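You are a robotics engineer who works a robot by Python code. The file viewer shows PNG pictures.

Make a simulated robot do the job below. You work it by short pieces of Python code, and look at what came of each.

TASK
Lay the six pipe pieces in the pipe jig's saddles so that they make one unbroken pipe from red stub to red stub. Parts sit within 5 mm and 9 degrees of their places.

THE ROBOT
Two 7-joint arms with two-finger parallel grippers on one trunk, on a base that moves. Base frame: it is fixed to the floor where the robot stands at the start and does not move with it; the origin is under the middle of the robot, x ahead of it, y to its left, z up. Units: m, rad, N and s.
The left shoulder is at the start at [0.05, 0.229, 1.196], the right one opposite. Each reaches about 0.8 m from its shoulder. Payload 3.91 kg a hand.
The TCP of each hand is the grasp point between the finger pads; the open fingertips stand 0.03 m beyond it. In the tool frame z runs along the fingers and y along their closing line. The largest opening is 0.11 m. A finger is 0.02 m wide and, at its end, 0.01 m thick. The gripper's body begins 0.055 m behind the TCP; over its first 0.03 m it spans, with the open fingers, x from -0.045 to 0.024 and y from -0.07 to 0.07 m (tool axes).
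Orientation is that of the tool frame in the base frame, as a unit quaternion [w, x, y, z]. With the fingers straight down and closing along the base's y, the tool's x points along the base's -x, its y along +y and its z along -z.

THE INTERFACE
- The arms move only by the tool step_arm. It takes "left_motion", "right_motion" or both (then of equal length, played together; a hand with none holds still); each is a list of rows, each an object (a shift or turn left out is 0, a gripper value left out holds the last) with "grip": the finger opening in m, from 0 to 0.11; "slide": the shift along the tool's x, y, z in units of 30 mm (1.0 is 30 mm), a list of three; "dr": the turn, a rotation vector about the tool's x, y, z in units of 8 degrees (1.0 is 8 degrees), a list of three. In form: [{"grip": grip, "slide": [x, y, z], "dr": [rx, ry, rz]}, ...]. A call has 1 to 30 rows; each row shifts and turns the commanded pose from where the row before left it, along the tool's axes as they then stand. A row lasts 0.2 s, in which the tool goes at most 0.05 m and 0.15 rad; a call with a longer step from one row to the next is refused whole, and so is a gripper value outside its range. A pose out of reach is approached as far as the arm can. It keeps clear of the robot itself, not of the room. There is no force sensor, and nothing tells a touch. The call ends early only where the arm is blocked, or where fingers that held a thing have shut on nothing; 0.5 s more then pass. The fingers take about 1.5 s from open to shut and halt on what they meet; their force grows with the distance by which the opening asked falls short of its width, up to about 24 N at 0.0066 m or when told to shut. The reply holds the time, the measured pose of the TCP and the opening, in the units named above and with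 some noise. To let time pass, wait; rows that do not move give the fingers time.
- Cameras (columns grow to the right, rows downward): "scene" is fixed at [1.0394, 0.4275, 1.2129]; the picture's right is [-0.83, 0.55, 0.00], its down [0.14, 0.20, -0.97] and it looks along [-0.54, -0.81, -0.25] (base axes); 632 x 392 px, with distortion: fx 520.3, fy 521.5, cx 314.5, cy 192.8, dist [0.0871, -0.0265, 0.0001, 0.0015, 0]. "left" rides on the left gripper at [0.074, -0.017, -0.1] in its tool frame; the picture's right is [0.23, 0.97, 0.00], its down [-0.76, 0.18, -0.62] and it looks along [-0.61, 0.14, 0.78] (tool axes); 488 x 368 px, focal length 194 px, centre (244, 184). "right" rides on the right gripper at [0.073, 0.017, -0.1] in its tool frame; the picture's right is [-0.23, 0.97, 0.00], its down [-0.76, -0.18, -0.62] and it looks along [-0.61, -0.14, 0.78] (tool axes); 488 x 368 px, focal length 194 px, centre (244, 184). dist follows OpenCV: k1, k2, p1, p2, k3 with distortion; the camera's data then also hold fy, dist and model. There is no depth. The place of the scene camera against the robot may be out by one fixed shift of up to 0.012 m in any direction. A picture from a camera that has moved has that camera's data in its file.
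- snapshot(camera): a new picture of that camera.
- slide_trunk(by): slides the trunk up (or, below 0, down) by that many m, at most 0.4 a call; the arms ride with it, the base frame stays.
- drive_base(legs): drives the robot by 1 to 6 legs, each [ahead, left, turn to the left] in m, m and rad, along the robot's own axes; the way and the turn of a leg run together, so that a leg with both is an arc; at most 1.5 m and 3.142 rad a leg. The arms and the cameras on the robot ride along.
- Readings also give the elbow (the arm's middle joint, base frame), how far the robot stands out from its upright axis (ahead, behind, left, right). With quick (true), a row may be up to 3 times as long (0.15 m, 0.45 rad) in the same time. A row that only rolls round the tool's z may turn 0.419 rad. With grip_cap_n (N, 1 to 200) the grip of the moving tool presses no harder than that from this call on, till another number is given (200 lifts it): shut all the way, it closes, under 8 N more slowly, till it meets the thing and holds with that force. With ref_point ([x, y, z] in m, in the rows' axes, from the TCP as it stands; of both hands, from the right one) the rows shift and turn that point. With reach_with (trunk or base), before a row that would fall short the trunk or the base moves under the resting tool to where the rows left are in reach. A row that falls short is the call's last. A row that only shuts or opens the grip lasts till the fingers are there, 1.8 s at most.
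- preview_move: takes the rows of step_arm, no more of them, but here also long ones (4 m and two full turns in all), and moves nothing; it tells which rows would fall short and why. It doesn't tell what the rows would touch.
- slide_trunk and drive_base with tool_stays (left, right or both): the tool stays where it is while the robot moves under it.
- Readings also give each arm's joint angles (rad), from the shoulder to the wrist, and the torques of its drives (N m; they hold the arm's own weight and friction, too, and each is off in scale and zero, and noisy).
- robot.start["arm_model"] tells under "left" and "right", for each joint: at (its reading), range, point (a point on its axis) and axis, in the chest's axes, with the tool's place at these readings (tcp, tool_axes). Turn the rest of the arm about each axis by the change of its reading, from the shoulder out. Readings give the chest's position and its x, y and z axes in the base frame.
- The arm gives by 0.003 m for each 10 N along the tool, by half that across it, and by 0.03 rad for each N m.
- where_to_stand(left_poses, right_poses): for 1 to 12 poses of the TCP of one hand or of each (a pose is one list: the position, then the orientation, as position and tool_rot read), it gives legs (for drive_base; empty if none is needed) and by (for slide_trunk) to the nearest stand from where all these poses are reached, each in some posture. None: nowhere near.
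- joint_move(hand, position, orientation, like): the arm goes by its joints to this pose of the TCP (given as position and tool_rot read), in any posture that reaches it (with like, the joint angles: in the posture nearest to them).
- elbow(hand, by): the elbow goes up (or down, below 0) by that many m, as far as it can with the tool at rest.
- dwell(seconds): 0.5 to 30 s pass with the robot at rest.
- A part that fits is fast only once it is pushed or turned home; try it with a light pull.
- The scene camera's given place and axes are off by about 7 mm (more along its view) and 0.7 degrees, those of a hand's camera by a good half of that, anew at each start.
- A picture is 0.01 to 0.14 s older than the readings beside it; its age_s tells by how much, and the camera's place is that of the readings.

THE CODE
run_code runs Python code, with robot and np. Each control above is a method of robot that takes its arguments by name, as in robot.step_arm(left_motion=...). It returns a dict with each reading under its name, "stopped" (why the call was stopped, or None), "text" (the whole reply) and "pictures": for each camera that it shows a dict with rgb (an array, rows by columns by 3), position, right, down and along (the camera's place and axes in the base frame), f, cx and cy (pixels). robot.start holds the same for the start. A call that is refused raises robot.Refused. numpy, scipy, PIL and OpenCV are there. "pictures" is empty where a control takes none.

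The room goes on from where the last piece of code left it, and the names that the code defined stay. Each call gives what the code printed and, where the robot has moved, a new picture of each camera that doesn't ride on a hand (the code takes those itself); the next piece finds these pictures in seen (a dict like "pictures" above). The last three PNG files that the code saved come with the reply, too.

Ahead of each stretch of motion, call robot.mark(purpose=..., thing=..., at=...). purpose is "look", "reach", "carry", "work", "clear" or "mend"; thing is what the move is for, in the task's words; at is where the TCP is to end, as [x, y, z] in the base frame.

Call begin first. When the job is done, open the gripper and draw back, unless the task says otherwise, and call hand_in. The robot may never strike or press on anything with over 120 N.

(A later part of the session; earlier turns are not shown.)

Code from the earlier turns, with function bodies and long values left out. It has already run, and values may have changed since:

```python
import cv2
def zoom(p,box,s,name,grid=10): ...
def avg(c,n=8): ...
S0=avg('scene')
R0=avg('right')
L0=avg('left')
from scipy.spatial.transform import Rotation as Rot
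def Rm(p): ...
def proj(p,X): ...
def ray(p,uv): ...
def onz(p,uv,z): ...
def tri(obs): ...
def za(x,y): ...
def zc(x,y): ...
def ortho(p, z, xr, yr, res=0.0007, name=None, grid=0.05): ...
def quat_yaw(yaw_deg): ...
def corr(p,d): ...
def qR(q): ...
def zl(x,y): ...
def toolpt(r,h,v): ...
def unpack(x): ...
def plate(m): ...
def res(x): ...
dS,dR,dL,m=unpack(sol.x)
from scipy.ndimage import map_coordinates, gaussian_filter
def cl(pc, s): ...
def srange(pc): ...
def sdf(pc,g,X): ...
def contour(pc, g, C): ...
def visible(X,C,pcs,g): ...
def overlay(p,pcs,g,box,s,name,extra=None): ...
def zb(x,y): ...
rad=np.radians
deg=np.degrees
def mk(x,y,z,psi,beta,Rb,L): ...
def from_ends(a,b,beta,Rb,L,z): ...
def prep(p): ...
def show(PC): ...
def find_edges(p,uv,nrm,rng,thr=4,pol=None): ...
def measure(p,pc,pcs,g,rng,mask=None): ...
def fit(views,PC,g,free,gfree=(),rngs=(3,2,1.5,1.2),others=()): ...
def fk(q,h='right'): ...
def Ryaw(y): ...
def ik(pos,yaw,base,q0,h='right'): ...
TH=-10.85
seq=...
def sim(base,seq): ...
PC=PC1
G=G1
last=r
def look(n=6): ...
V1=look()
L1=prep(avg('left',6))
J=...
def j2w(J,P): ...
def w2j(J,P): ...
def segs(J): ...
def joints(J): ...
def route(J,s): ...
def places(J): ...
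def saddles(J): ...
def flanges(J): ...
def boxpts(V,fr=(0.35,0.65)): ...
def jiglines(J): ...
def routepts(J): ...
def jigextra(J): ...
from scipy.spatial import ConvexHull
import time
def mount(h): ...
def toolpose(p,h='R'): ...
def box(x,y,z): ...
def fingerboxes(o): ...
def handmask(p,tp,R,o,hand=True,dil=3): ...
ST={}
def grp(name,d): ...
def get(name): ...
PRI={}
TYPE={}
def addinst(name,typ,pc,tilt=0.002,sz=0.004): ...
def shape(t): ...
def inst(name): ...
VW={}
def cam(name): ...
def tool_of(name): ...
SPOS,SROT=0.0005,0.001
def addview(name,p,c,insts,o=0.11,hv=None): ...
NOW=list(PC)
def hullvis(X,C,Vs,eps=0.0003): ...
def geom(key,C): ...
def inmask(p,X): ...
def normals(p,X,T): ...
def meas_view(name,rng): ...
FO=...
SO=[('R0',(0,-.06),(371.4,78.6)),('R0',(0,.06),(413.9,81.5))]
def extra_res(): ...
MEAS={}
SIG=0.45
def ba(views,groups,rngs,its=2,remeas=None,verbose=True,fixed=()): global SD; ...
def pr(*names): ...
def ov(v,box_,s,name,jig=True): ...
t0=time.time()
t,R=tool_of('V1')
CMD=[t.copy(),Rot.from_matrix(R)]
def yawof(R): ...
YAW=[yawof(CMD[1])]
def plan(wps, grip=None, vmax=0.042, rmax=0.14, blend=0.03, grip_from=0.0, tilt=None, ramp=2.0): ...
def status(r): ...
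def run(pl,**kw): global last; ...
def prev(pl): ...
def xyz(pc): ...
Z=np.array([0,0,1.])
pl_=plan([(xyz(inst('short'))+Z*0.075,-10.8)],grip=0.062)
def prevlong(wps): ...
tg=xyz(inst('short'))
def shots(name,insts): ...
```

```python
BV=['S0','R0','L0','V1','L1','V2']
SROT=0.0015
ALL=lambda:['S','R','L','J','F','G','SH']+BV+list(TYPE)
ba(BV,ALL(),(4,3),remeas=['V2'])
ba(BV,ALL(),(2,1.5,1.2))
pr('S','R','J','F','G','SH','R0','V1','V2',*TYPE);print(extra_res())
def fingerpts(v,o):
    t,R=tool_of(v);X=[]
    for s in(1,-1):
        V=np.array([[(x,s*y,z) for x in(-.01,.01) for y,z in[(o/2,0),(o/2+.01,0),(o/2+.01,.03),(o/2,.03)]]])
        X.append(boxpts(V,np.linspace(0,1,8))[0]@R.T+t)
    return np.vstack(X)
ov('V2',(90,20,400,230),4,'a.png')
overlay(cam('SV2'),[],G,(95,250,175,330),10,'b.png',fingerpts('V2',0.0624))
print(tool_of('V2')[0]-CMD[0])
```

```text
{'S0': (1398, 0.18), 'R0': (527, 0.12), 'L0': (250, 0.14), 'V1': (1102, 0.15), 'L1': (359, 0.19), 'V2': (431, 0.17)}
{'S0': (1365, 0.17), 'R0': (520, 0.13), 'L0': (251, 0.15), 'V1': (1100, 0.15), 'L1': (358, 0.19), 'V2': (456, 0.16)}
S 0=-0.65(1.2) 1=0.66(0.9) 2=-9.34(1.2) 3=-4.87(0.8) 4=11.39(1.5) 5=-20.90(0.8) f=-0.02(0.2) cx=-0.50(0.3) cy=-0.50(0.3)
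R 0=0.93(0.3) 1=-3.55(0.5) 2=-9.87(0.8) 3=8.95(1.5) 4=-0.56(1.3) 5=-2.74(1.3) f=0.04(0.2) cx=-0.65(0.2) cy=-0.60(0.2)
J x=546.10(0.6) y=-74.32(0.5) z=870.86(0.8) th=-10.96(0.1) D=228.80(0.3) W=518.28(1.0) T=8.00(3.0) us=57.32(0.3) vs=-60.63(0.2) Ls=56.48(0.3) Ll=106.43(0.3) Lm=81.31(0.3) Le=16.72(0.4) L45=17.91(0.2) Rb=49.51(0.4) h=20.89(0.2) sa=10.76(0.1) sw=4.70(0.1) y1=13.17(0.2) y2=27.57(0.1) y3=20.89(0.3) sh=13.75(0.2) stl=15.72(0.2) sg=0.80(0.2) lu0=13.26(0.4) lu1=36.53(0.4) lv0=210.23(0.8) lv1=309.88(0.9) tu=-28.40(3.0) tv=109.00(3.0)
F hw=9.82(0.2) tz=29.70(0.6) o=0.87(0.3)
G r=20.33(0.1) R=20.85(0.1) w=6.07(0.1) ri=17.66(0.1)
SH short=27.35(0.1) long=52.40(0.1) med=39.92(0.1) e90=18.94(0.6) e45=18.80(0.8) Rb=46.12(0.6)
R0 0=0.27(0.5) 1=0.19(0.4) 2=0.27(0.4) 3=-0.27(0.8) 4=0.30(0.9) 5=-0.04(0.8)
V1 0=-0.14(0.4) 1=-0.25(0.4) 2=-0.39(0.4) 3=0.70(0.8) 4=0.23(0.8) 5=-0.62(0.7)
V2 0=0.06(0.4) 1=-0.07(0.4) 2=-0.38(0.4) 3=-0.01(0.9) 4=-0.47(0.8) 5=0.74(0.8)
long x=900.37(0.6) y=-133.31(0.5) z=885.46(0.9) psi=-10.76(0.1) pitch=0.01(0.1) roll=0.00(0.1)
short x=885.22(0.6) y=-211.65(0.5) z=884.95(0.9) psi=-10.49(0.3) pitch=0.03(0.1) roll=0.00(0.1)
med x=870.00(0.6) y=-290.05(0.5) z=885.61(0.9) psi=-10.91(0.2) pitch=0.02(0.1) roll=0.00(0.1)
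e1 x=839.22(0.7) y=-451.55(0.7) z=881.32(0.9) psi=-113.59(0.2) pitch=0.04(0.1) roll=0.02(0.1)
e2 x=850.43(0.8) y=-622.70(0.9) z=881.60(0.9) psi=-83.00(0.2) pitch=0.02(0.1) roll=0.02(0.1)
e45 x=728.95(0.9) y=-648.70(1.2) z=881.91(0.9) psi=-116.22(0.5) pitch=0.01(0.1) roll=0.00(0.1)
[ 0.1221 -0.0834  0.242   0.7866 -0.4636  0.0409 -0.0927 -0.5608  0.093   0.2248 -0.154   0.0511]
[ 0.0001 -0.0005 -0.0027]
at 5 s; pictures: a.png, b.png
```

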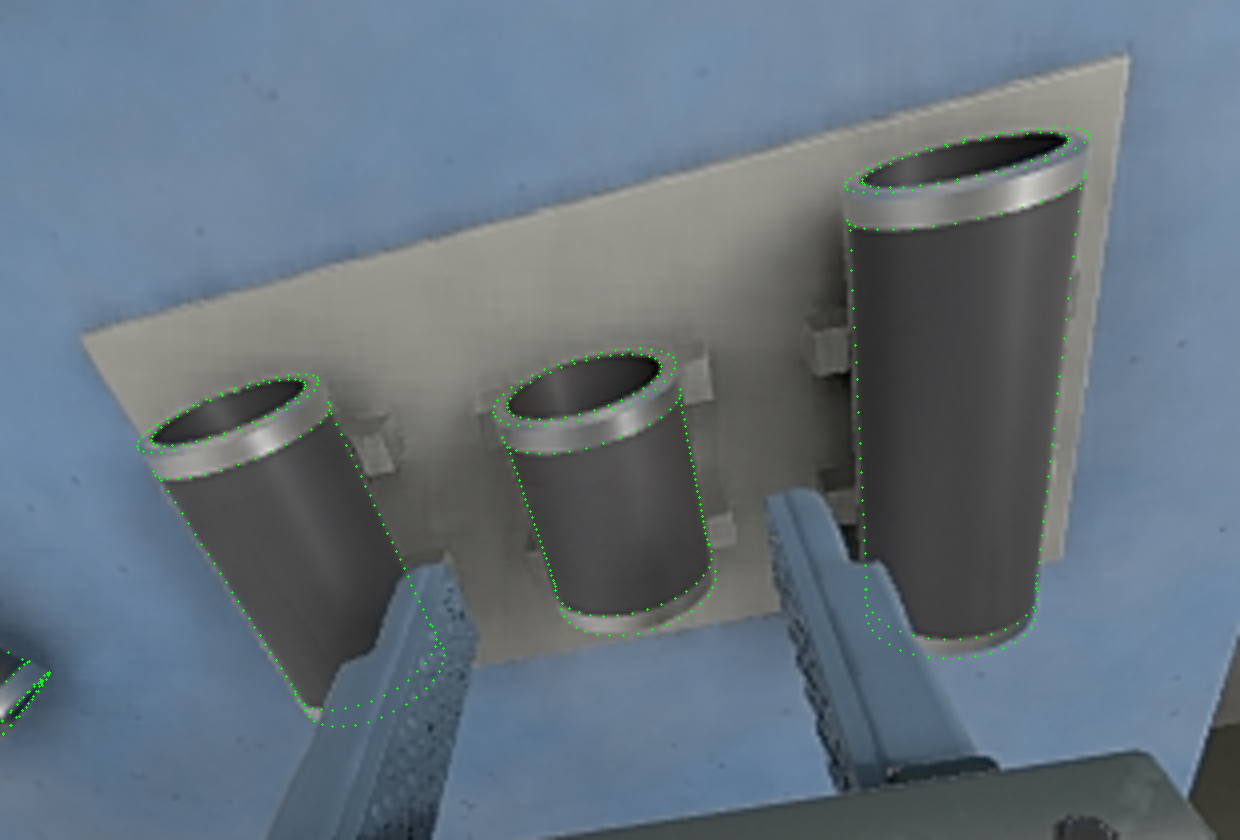

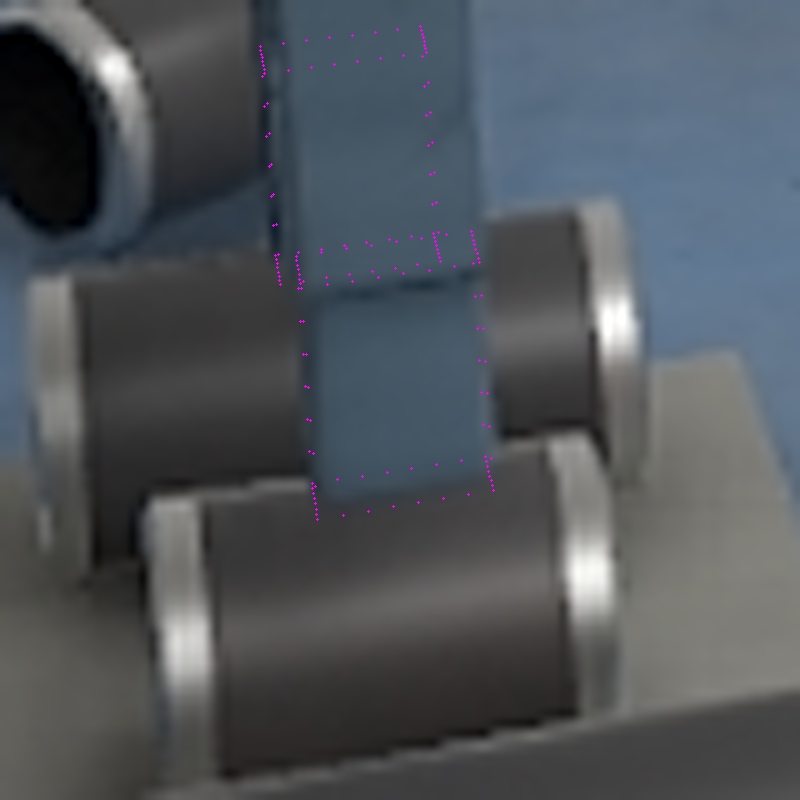

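```python
def bias(v):
    t,R=tool_of(v); c=VW[v]['cmd']; return t-c[0],(Rot.from_matrix(R)*c[1].inv()).as_rotvec()
b,br=bias('V2'); print(b,deg(br))
tg=xyz(inst('short'))+Z*0.021
rows,end=plan([(tg-b,-10.7)],vmax=0.025)
run((rows+[dict(slide=[0,0,0]),dict(grip=0.030)],end))
shots('V3',NOW)
ov('V3',(90,20,400,250),4,'a.png')
overlay(cam('SV3'),[inst('short')],get('G'),(95,260,175,340),10,'b.png',fingerpts('V3',last['right_opening']))
```

```text
[ 0.0001 -0.0005 -0.0027] [-0.2622  0.3969 -0.301 ]
t 6.5 stopped None pos [0.8846, -0.2113, 0.9081] err mm [-0.5 -0.2 -0.5] rot err deg [-0.09  0.24  0.26] open 0.0414
 q [-1.155, 2.347, 0.415, 1.267, -0.916, 0.929, -2.274] tau [12.52, 5.24, 4.96, -1.66, 0.16, -0.28, -0.06] elbow [ 0.6841 -0.3547  1.2695] v -0.22 chest [0.215, -0.1403, 1.1959]
cam-derived tool err [ 0.7 -0.3 -1.9] [-0.22  0.26  0.22]
at 7 s; pictures: scene, a.png, b.png
```

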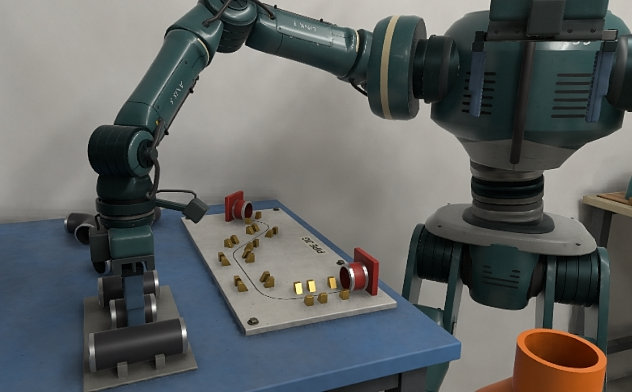

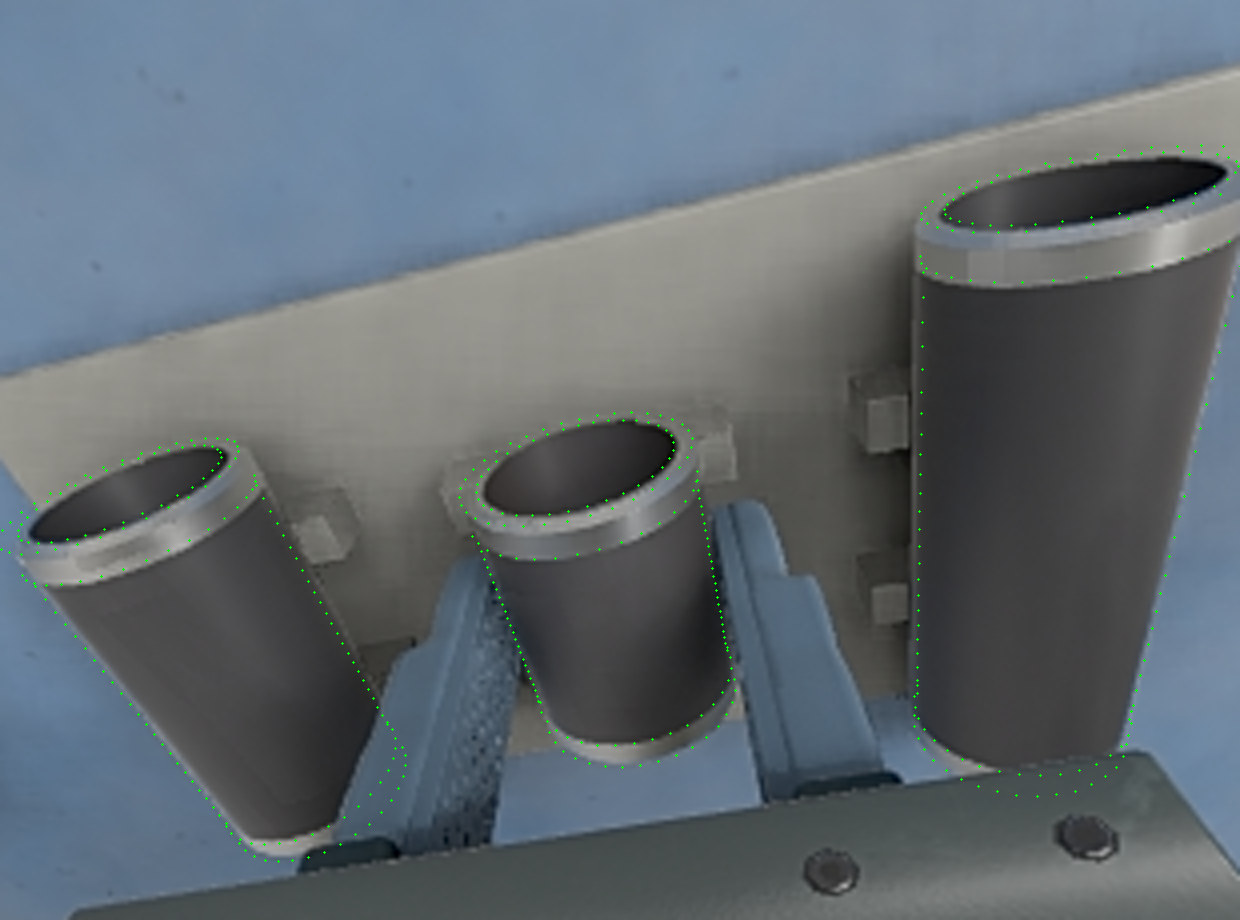

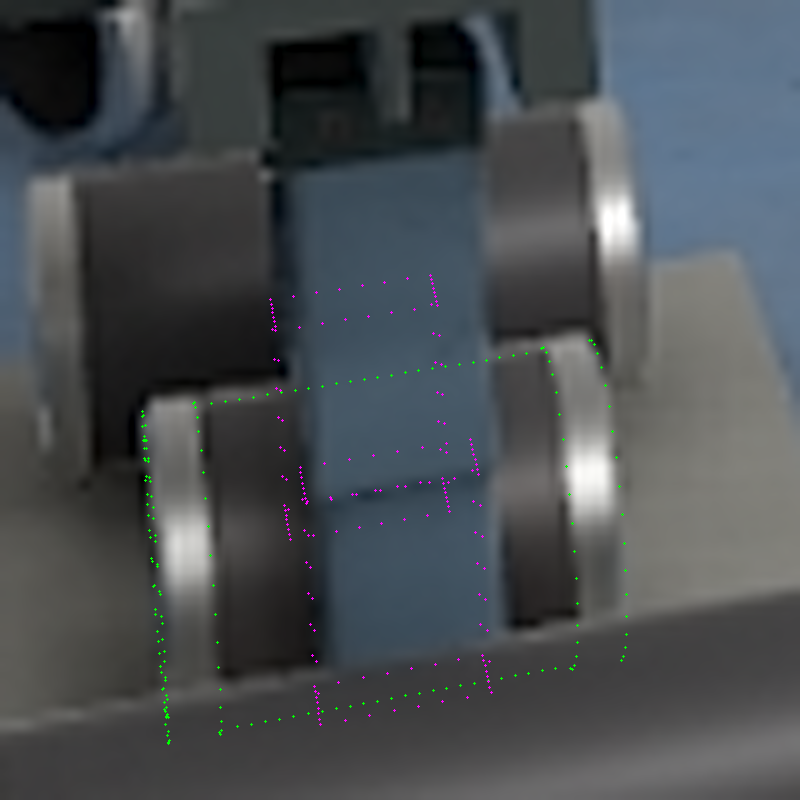

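```python
SPOS=0.0006
def blendprior(v):
    p=VW[v]; t,R=toolpose(p); d=Rm(p)@(p['tp']-t)*0.4
    for i in range(3): PRI[v,i]=(d[i],SPOS)
blendprior('V2');blendprior('V3')
addinst('short3','short',inst('short'),tilt=0.01); VW['V3']['insts']=[n if n!='short' else 'short3' for n in NOW]
BV.append('V3')
ba(BV,ALL(),(3,2,1.5),remeas=['V3'])
pr('R','J','G','SH','V2','V3','short','short3')
def relpose(n,v):
    pc=inst(n);t,R=tool_of(v); M=Rot.from_euler('ZYX',[pc['psi'],pc['pitch'],pc['roll']]).as_matrix()
    return R.T@(xyz(pc)-t),R.T@M
HELD=relpose('short3','V3');print(HELD)
def seat(n):
    J=get('J');pc=places(J)[n]; t={'e1':'e90','e2':'e90'}.get(n,n); sh=shape(t)
    if pc['beta']:
        d=(J['Rb']-sh['Rb'])*(1/np.cos(pc['beta']/2)-1); pc['x']+=d*np.sin(pc['psi']);pc['y']-=d*np.cos(pc['psi'])
    pc.update(sh); return pc
def dirv(a): return np.array([np.cos(a),np.sin(a),0])
s=seat('short'); yaw=deg(s['psi']); tg=xyz(s)-Ryaw(yaw).apply(HELD[0]); hv=tg+dirv(s['psi'])*0.004+Z*0.02
print(tg)
robot.mark(purpose='carry',thing='short straight pipe piece',at=[float(x) for x in tg])
run(plan([(CMD[0]+Z*0.075,YAW[0]),(hv+Z*0.065,yaw),(hv,yaw)],vmax=0.035,blend=0.04))
NOW.remove('short')
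def heldview(v,typ,rngs=(4,3,2,1.5)):
    global HELD
    shots(v,NOW); blendprior(v)
    t,R=tool_of(v); p=t+R@HELD[0]; e=Rot.from_matrix(R@HELD[1]).as_euler('ZYX'); n='h'+v
    addinst(n,typ,dict(x=p[0],y=p[1],z=p[2],psi=e[0],pitch=e[1],roll=e[2]),tilt=0.02)
    VW[v]['insts'].append(n);VW['S'+v]['insts'].append(n)
    ba([v,'S'+v],[v,n],rngs); pr(v,n); HELD=relpose(n,v); print('held',HELD[0]); return n
def offs(n,k):
    s=seat(k);pc=inst(n);d=xyz(pc)-xyz(s); t=dirv(s['psi'])
    print(k,'off along %.1f side %.1f up %.1f mm yaw %.2f pitch %.2f roll %.2f'%(d@t*1e3,d@np.cross(Z,t)*1e3,d[2]*1e3,(deg(pc['psi']-s['psi'])+90)%180-90,deg(pc['pitch']),deg(pc['roll'])))
    return d,(deg(pc['psi']-s['psi'])+90)%180-90
n=heldview('V4','short'); offs(n,'short')
ov('V4',(0,0,488,260),3,'a.png');ov('SV4',(260,220,410,330),8,'b.png')
```

```text
{'S0': (1365, 0.17), 'R0': (520, 0.12), 'L0': (251, 0.14), 'V1': (1100, 0.14), 'L1': (358, 0.19), 'V2': (456, 0.15), 'V3': (358, 0.14)}
R 0=0.99(0.3) 1=-3.56(0.5) 2=-10.07(0.8) 3=8.62(1.4) 4=-0.85(1.2) 5=-2.90(1.3) f=0.07(0.2) cx=-0.65(0.2) cy=-0.59(0.2)
J x=546.08(0.6) y=-74.28(0.5) z=870.64(0.8) th=-10.94(0.1) D=228.97(0.3) W=518.63(0.9) T=8.00(3.0) us=57.34(0.3) vs=-60.66(0.2) Ls=56.53(0.2) Ll=106.50(0.3) Lm=81.33(0.3) Le=16.71(0.4) L45=17.91(0.2) Rb=49.56(0.4) h=20.91(0.2) sa=10.77(0.1) sw=4.70(0.1) y1=13.17(0.2) y2=27.59(0.1) y3=20.91(0.3) sh=13.77(0.2) stl=15.72(0.2) sg=0.82(0.2) lu0=13.26(0.4) lu1=36.53(0.4) lv0=210.39(0.8) lv1=310.05(0.9) tu=-28.40(3.0) tv=109.00(3.0)
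G r=20.40(0.0) R=20.90(0.1) w=6.05(0.1) ri=17.65(0.1)
SH short=27.35(0.1) long=52.43(0.1) med=39.94(0.1) e90=18.81(0.5) e45=18.68(0.8) Rb=46.32(0.6)
V2 0=0.18(0.4) 1=-0.04(0.4) 2=-0.05(0.4) 3=-0.04(0.9) 4=-0.10(0.8) 5=0.58(0.7)
V3 0=-0.01(0.4) 1=0.18(0.4) 2=-1.52(0.4) 3=-0.66(1.2) 4=-1.43(1.0) 5=1.00(0.8)
short x=885.48(0.6) y=-211.61(0.4) z=884.72(0.8) psi=-10.51(0.2) pitch=0.04(0.1) roll=-0.00(0.1)
short3 x=885.43(0.6) y=-211.11(0.5) z=885.06(0.9) psi=-10.58(0.3) pitch=0.44(0.3) roll=0.00(0.6)
(array([-0.0004,  0.0004,  0.023 ]), array([[-1.    , -0.0001, -0.0045],
       [-0.    ,  1.    , -0.0053],
       [ 0.0045, -0.0053, -1.    ]]))
[ 0.6182 -0.1504  0.9145]
t 8.0 stopped stopped in row 6 (right hand): the held thing left the tool; the commanded pose is now the measured one pos [0.7868, -0.1887, 0.9884] err mm [164.7 -37.5  53.9] rot err deg [-0.16 -0.45  0.27] open 0.0288
 q [-0.707, 2.323, 0.255, 1.789, -1.059, 0.937, -1.92] tau [9.2, 5.98, 5.14, -1.95, 0.08, 0.13, -0.15] elbow [ 0.6441 -0.3902  1.3479] v -0.26 chest [0.2146, -0.1399, 1.1959]
t: 8.0
left_position: [0.4971, 0.0705, 1.1802]
left_tool_rot: [0.0, -0.302, 0.953, 0.0]
left_opening: 0.1099
left_joint angles: [1.948, 0.305, -1.414, 1.794, -1.154, 1.742, -1.587]
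left_joint torques: [12.54, 0.5, 5.09, -1.91, -0.08, 0.03, 0.04]
left_elbow: [0.3104, 0.298, 1.3091]
right_position: [0.7868, -0.1887, 0.9884]
right_tool_rot: [0.004, 0.093, 0.996, -0.001]
right_opening: 0.0288
right_joint angles: [-0.707, 2.323, 0.255, 1.789, -1.059, 0.937, -1.92]
right_joint torques: [9.2, 5.98, 5.14, -1.95, 0.08, 0.13, -0.15]
right_elbow: [0.6441, -0.3902, 1.3479]
right joints allow a turn about the tool's z of: [5.061, -1.047]
trunk travel left (down, up): [-0.416, 0.087]
robot x, y, heading: [0.2152, -0.1401, 0.616]
stands out: [0.496, 0.295, 0.359, 0.523]
chest position: [0.2146, -0.1399, 1.1959]
chest axes: [[0.8185, 0.5744, 0.0003], [-0.5744, 0.8185, -0.0004], [-0.0005, 0.0002, 1.0]]
stopped in row 6 (right hand): the held thing left the tool; the commanded pose is now the measured one
cam-derived tool err [165.7 -37.6  54.1] [-0.13 -0.62  0.27]
{'V4': (485, 0.17), 'SV4': (1248, 0.19)}
V4 0=-0.45(0.2) 1=-0.29(0.2) 2=-0.81(0.1) 3=1.83(0.8) 4=-2.23(0.6) 5=1.18(0.4)
hV4 x=785.79(0.7) y=-190.53(1.5) z=967.64(0.7) psi=-14.53(1.9) pitch=-1.70(0.7) roll=0.29(1.1)
held [ 0.0007 -0.0016  0.0213]
short off along 171.8 side -8.0 up 76.1 mm yaw -3.59 pitch -1.70 roll 0.29
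at 8 s; pictures: scene, a.png, b.png
```

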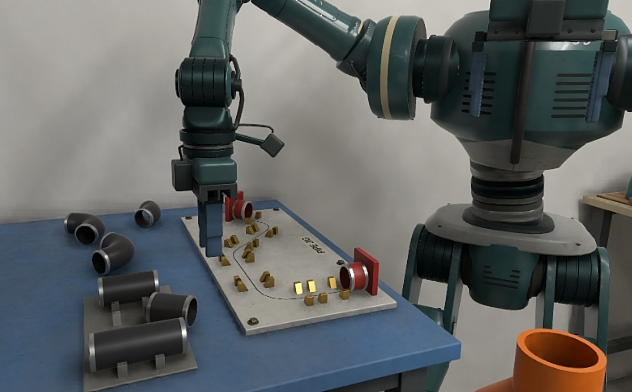

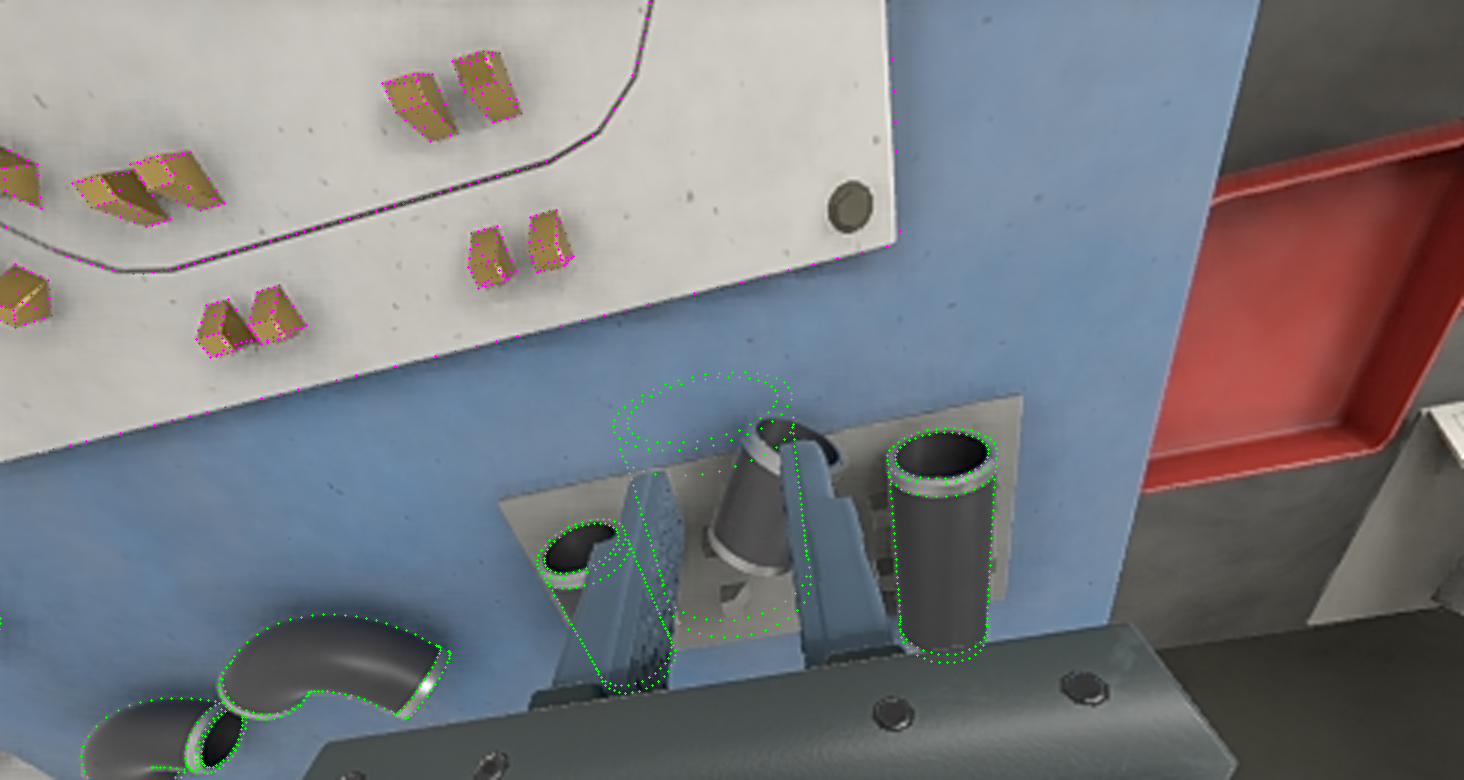

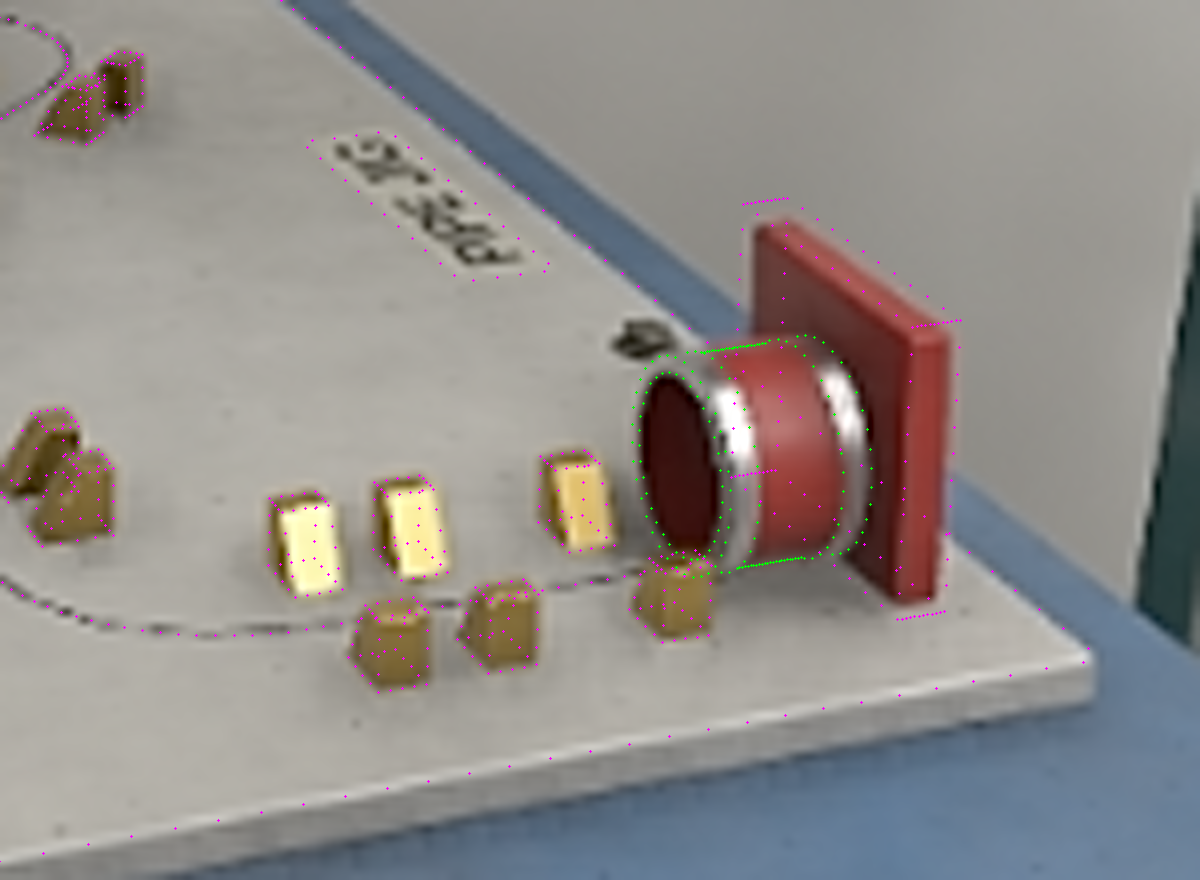

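```python
for v in('V4','SV4'): VW[v]['insts']=NOW+['shortF']
for k in [k for k in ST if k[0]=='hV4']: del ST[k]
del TYPE['hV4']
a,ea=tri([(cam('V4'),(797/3-.5,445/3-.5)),(cam('SV4'),(190,310))]); b,eb=tri([(cam('V4'),(750/3-.5,548/3-.5)),(cam('SV4'),(151,306))])
print(a,ea,b,eb); d=b-a
addinst('shortF','short',dict(zip('xyz',(a+b)/2),psi=np.arctan2(d[1],d[0]),pitch=-np.arcsin(d[2]/np.linalg.norm(d))),tilt=0.1); PRI['shortF','roll']=(0,0.001)
ba(['V4','SV4'],['V4','shortF'],(4,3,2,1.5)); pr('V4','shortF')
ov('V4',(160,110,350,230),7,'a.png');ov('SV4',(80,240,240,380),7,'b.png',False)
overlay(cam('SV4'),[],G,(185,195,240,265),14,'c.png',fingerpts('V4',last['right_opening']))
```

```text
[ 0.8216 -0.1755  0.8869] [array([-0.1,  0.7]), array([0.6, 0.3])] [ 0.8614 -0.2123  0.8876] [array([-0.1,  0.5]), array([0.4, 0.3])]
{'V4': (550, 0.17), 'SV4': (1315, 0.18)}
V4 0=-0.46(0.2) 1=-0.28(0.2) 2=-0.83(0.1) 3=1.83(0.8) 4=-2.20(0.6) 5=1.21(0.4)
shortF x=841.04(0.1) y=-192.39(0.2) z=885.67(0.2) psi=-41.65(0.4) pitch=-0.63(0.4) roll=-0.00(0.1)
at 8 s; pictures: a.png, b.png, c.png
```

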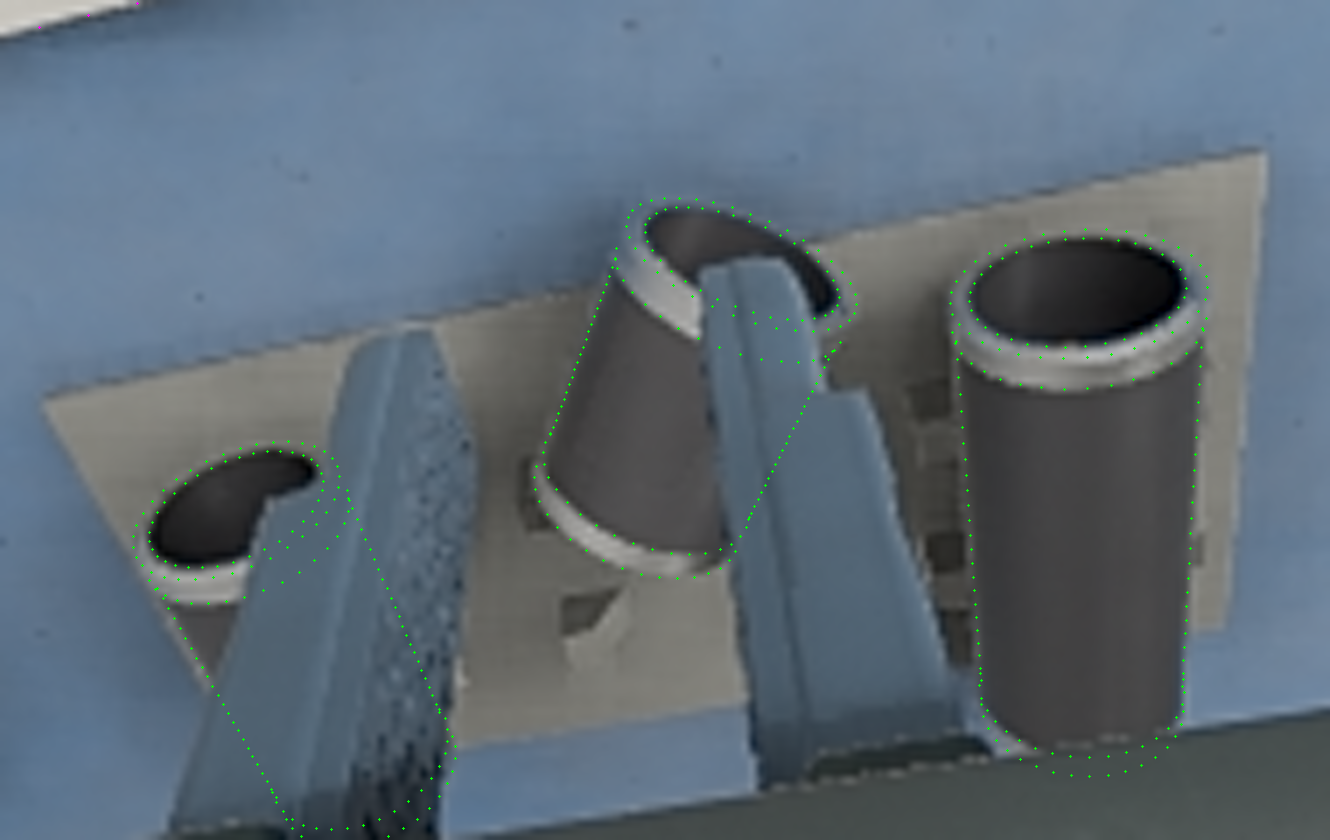

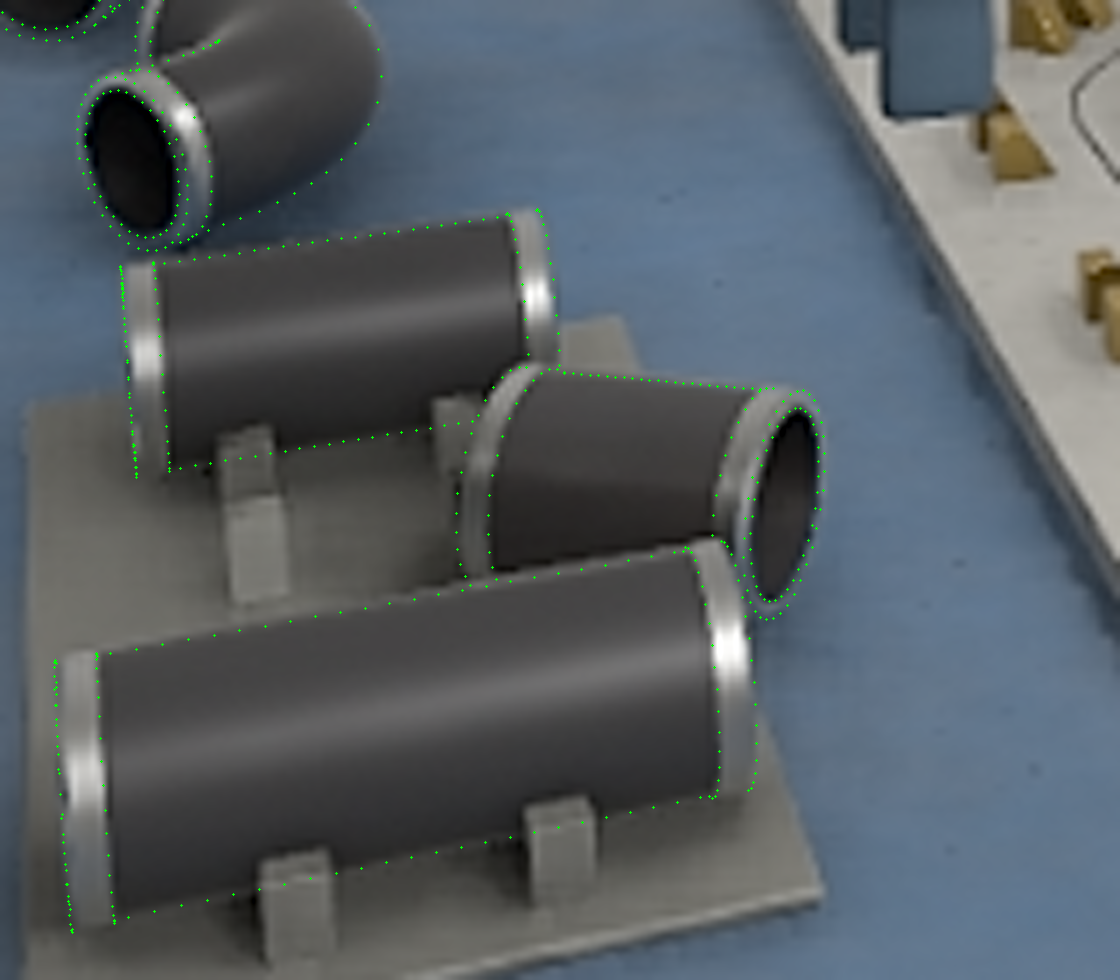

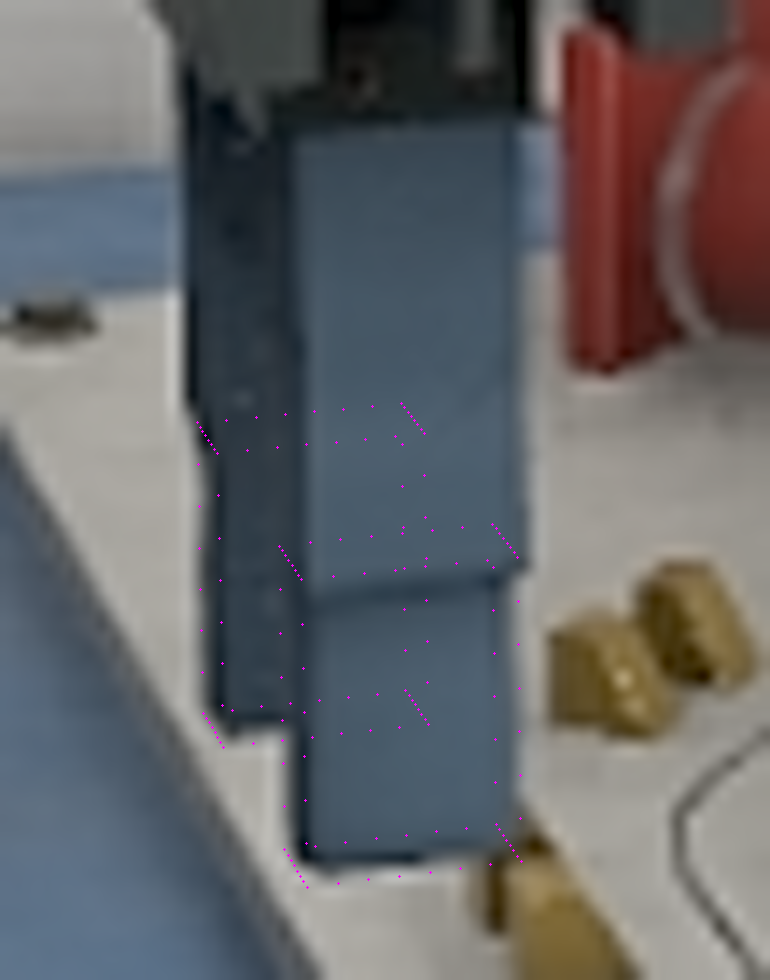

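```python
def z4(x,y): return (90+x/4-.5,20+y/4-.5)
zoom(VW['V3'],(250,105,330,185),12,'a.png',10)
zoom(VW['V3'],(150,120,230,200),12,'b.png',10)
J=get('J')
o=w2j(J,xyz(inst('short')))[0]
for nm,v,uv in [('s near L top','V3',[(697,440),(730,432),(737,476),(704,483)]),('s near L top','V2',[(683,360),(708,355),(711,398),(687,403)]),('s far L','V2',[(708,516),(731,511),(735,541),(713,546)]),('l near','V3',[(866,403),(908,395),(908,447),(868,453)]),('l far','V3',[(870,587),(908,582),(908,618),(874,623)]),('m near','V3',[(292,525),(326,514),(349,556),(314,565)])]:
    print(nm,((w2j(J,onz(cam(v),[z4(*q) for q in uv],0.878))-o)[:,:2]*1000).round(1).tolist())
print(((w2j(J,[xyz(inst(n)) for n in('shortF','long','med')])-o)*1000).round(1))
```

```text
s near L top [[-24.5, 21.4], [-24.7, 27.5], [-15.9, 27.6], [-15.9, 21.4]]
s near L top [[-25.6, 22.4], [-25.4, 28.1], [-15.6, 27.2], [-15.7, 21.6]]
s far L [[14.6, 21.8], [14.5, 27.7], [23.4, 27.5], [23.6, 21.7]]
l near [[-24.8, 51.6], [-24.7, 58.7], [-14.9, 58.8], [-15.3, 51.7]]
l far [[14.5, 51.4], [15.0, 59.0], [24.2, 59.1], [24.0, 52.0]]
m near [[-24.4, -59.0], [-25.2, -51.4], [-15.5, -51.0], [-15.0, -58.9]]
[[-47.3  10.4   0.9]
 [ -0.   79.8   0.5]
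 [ -0.1 -79.9   0.6]]
at 8 s; pictures: a.png, b.png
```

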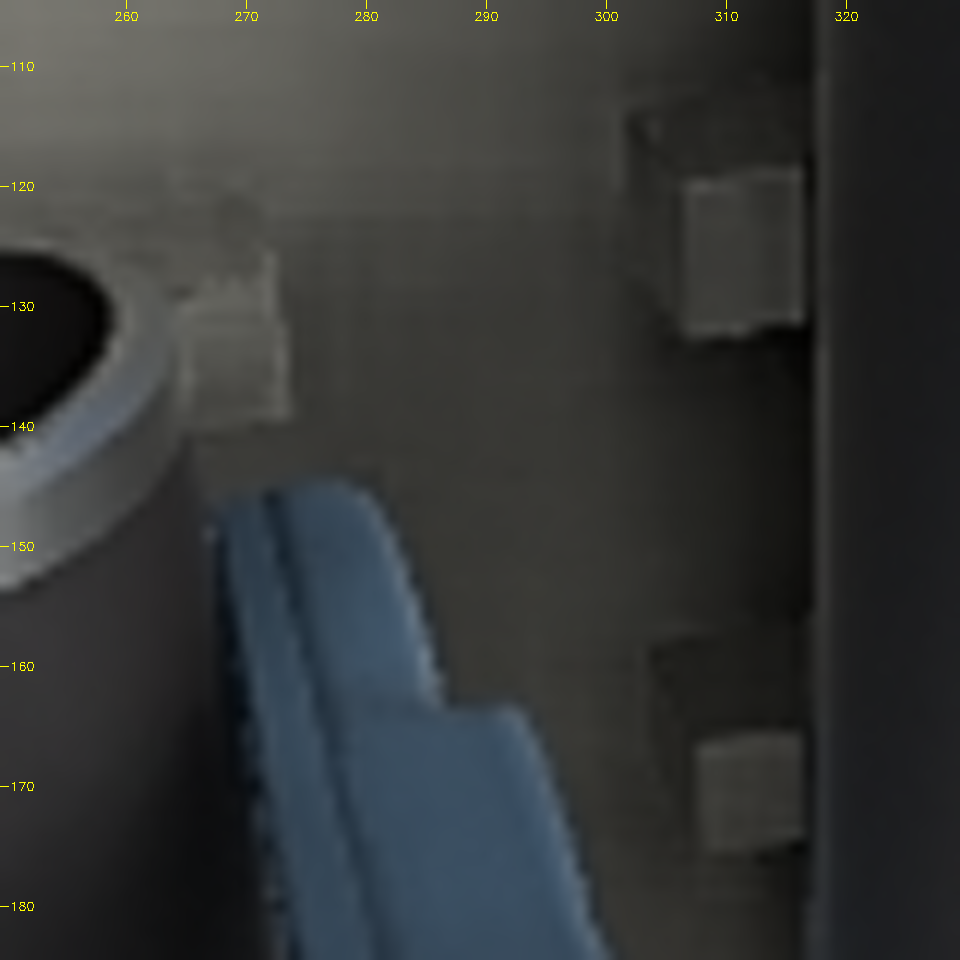

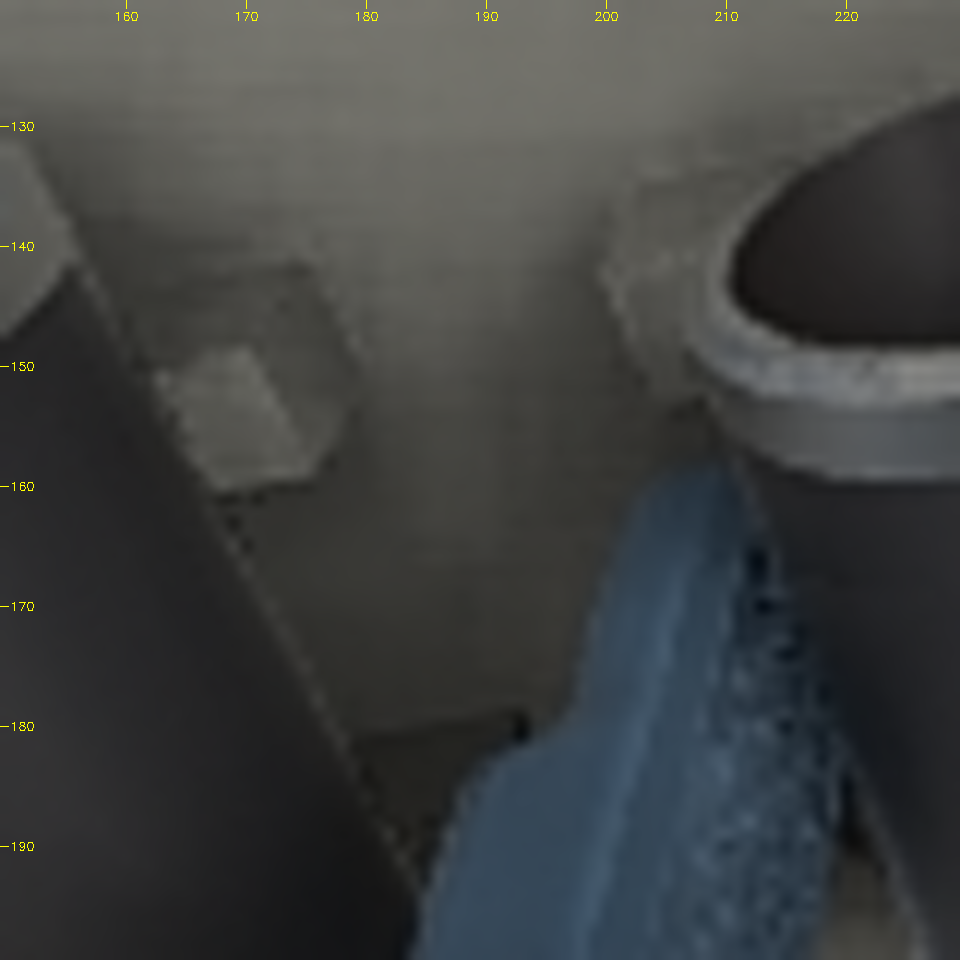

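```python
def resync(v):
    t,R=tool_of(v); CMD[0]=t.copy();CMD[1]=Rot.from_matrix(R); y=yawof(CMD[1]); YAW[0]=YAW[0]+(y-YAW[0]+180)%360-180
resync('V4')
NOW.append('shortF'); BV+=['V4']
pc=inst('shortF'); DEP=0.012
tg=xyz(pc)+Z*DEP-dirv(pc['psi'])*0.0018
robot.mark(purpose='mend',thing='short straight pipe piece',at=[float(x) for x in tg])
run(plan([(tg+Z*0.07,deg(pc['psi'])),(tg+Z*0.05,deg(pc['psi']))],grip=0.058,vmax=0.03))
shots('V5',NOW);blendprior('V5');BV+=['V5']
ba(['V5'],['V5'],(4,3))
ba(BV,ALL(),(2,1.5),remeas=['V4','V5'])
pr('R','J','G','SH','V4','V5','shortF');print(bias('V5'))
ov('V5',(90,20,400,250),4,'a.png')
```

```text
t 9.9 stopped None pos [0.8408, -0.1904, 0.95] err mm [1.1 0.8 2.3] rot err deg [-0.24  0.34  0.18] open 0.0582
 q [-0.923, 2.391, 0.274, 1.522, -0.909, 0.887, -1.595] tau [11.2, 5.01, 4.05, -1.52, -0.11, -0.06, -0.09] elbow [ 0.6644 -0.3566  1.32  ] v -0.22 chest [0.215, -0.1401, 1.1959]
cam-derived tool err [ 0.4 -0.3  2.6] [-0.    0.3   0.16]
{'V5': (575, 0.14)}
{'S0': (1365, 0.18), 'R0': (520, 0.13), 'L0': (251, 0.15), 'V1': (1100, 0.14), 'L1': (358, 0.18), 'V2': (456, 0.15), 'V3': (358, 0.15), 'V4': (551, 0.15), 'V5': (596, 0.14)}
R 0=1.02(0.3) 1=-3.53(0.4) 2=-10.07(0.7) 3=8.20(1.2) 4=-1.16(1.0) 5=-2.75(1.1) f=0.02(0.2) cx=-0.65(0.2) cy=-0.54(0.2)
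J x=546.26(0.5) y=-74.39(0.4) z=870.55(0.8) th=-10.93(0.1) D=229.03(0.3) W=518.71(0.9) T=8.00(3.0) us=57.30(0.3) vs=-60.50(0.2) Ls=56.57(0.2) Ll=106.49(0.2) Lm=81.42(0.3) Le=16.61(0.2) L45=17.83(0.2) Rb=49.74(0.3) h=20.90(0.2) sa=10.79(0.1) sw=4.71(0.1) y1=13.09(0.1) y2=27.81(0.1) y3=20.81(0.2) sh=13.77(0.2) stl=15.69(0.2) sg=0.82(0.2) lu0=13.26(0.4) lu1=36.53(0.4) lv0=210.29(0.8) lv1=309.98(0.9) tu=-28.40(3.0) tv=109.00(3.0)
G r=20.43(0.0) R=20.95(0.1) w=6.01(0.1) ri=17.67(0.1)
SH short=27.31(0.1) long=52.39(0.1) med=39.92(0.1) e90=18.70(0.5) e45=18.56(0.6) Rb=46.40(0.6)
V4 0=-0.42(0.3) 1=-0.18(0.3) 2=-0.83(0.3) 3=1.44(1.0) 4=-1.53(0.8) 5=1.20(0.7)
V5 0=0.26(0.4) 1=-0.86(0.3) 2=0.63(0.3) 3=-0.96(1.0) 4=-0.15(0.9) 5=-0.15(0.7)
shortF x=841.31(0.5) y=-192.28(0.4) z=885.84(0.8) psi=-41.62(0.2) pitch=-0.47(0.3) roll=-0.00(0.1)
(array([ 0.0005, -0.    ,  0.0016]), array([-0.0009,  0.0049,  0.0029]))
at 10 s; pictures: scene, a.png
```

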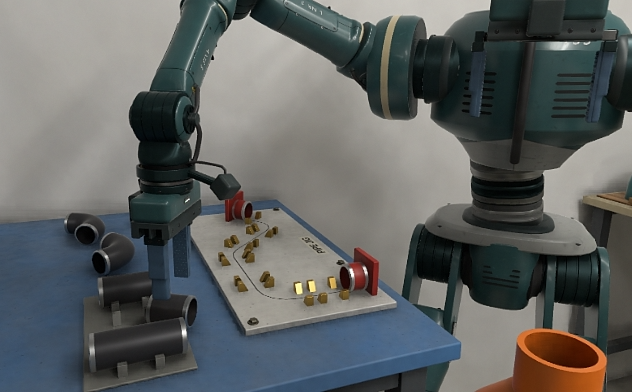

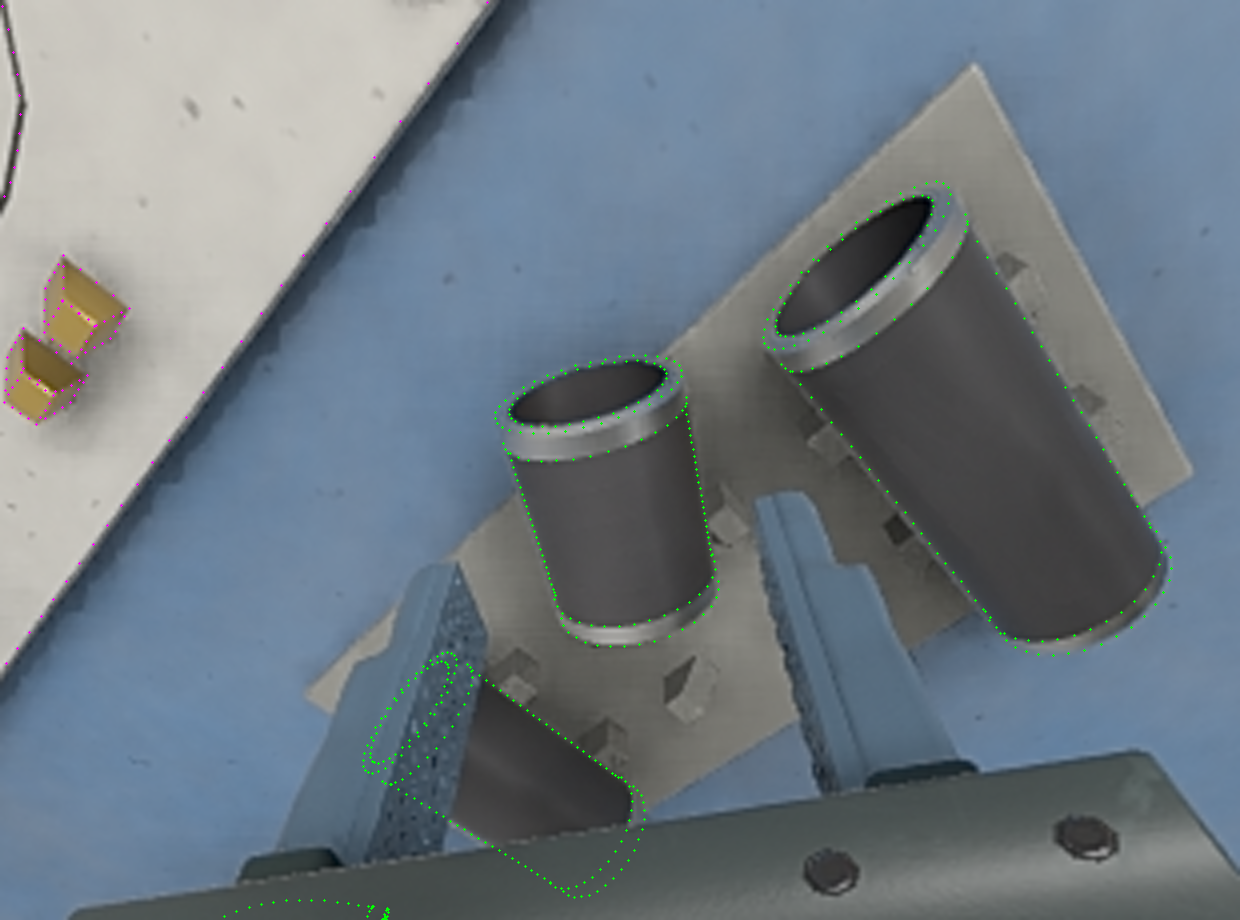

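```python
b,br=bias('V5'); pc=inst('shortF')
tg=xyz(pc)+Z*DEP-dirv(pc['psi'])*0.0018
rows,end=plan([(tg-b,YAW[0])],vmax=0.022)
run((rows+[dict(slide=[0,0,0]),dict(grip=0.0)],end))
NOW.remove('shortF')
HELD=(np.array([-0.0018,0,DEP]),np.diag([-1.,1,-1]))
n=heldview('V6','short')
ov('V6',(90,20,400,250),4,'a.png');ov('SV6',(80,240,240,380),7,'b.png',False)
```

```text
t 12.1 stopped None pos [0.839, -0.19, 0.8985] err mm [-0.5  1.1  2.3] rot err deg [-0.35  0.38  0.18] open 0.0417
 q [-1.068, 2.41, 0.293, 1.48, -0.922, 0.787, -1.587] tau [12.07, 5.29, 4.87, -2.07, 0.01, -0.52, -0.14] elbow [ 0.6783 -0.3411  1.2936] v -0.21 chest [0.2149, -0.1403, 1.1959]
cam-derived tool err [-1.4  0.1  2.1] [-0.19  0.28  0.  ]
{'V6': (396, 0.18), 'SV6': (763, 0.22)}
V6 0=0.61(0.2) 1=0.09(0.1) 2=-0.20(0.1) 3=0.54(0.7) 4=1.46(0.7) 5=-1.36(0.5)
hV6 x=841.69(0.1) y=-192.71(0.2) z=885.69(0.3) psi=-41.36(0.3) pitch=0.27(0.3) roll=-0.33(1.1)
held [-0.0038  0.0004  0.0128]
at 12 s; pictures: scene, a.png, b.png
```

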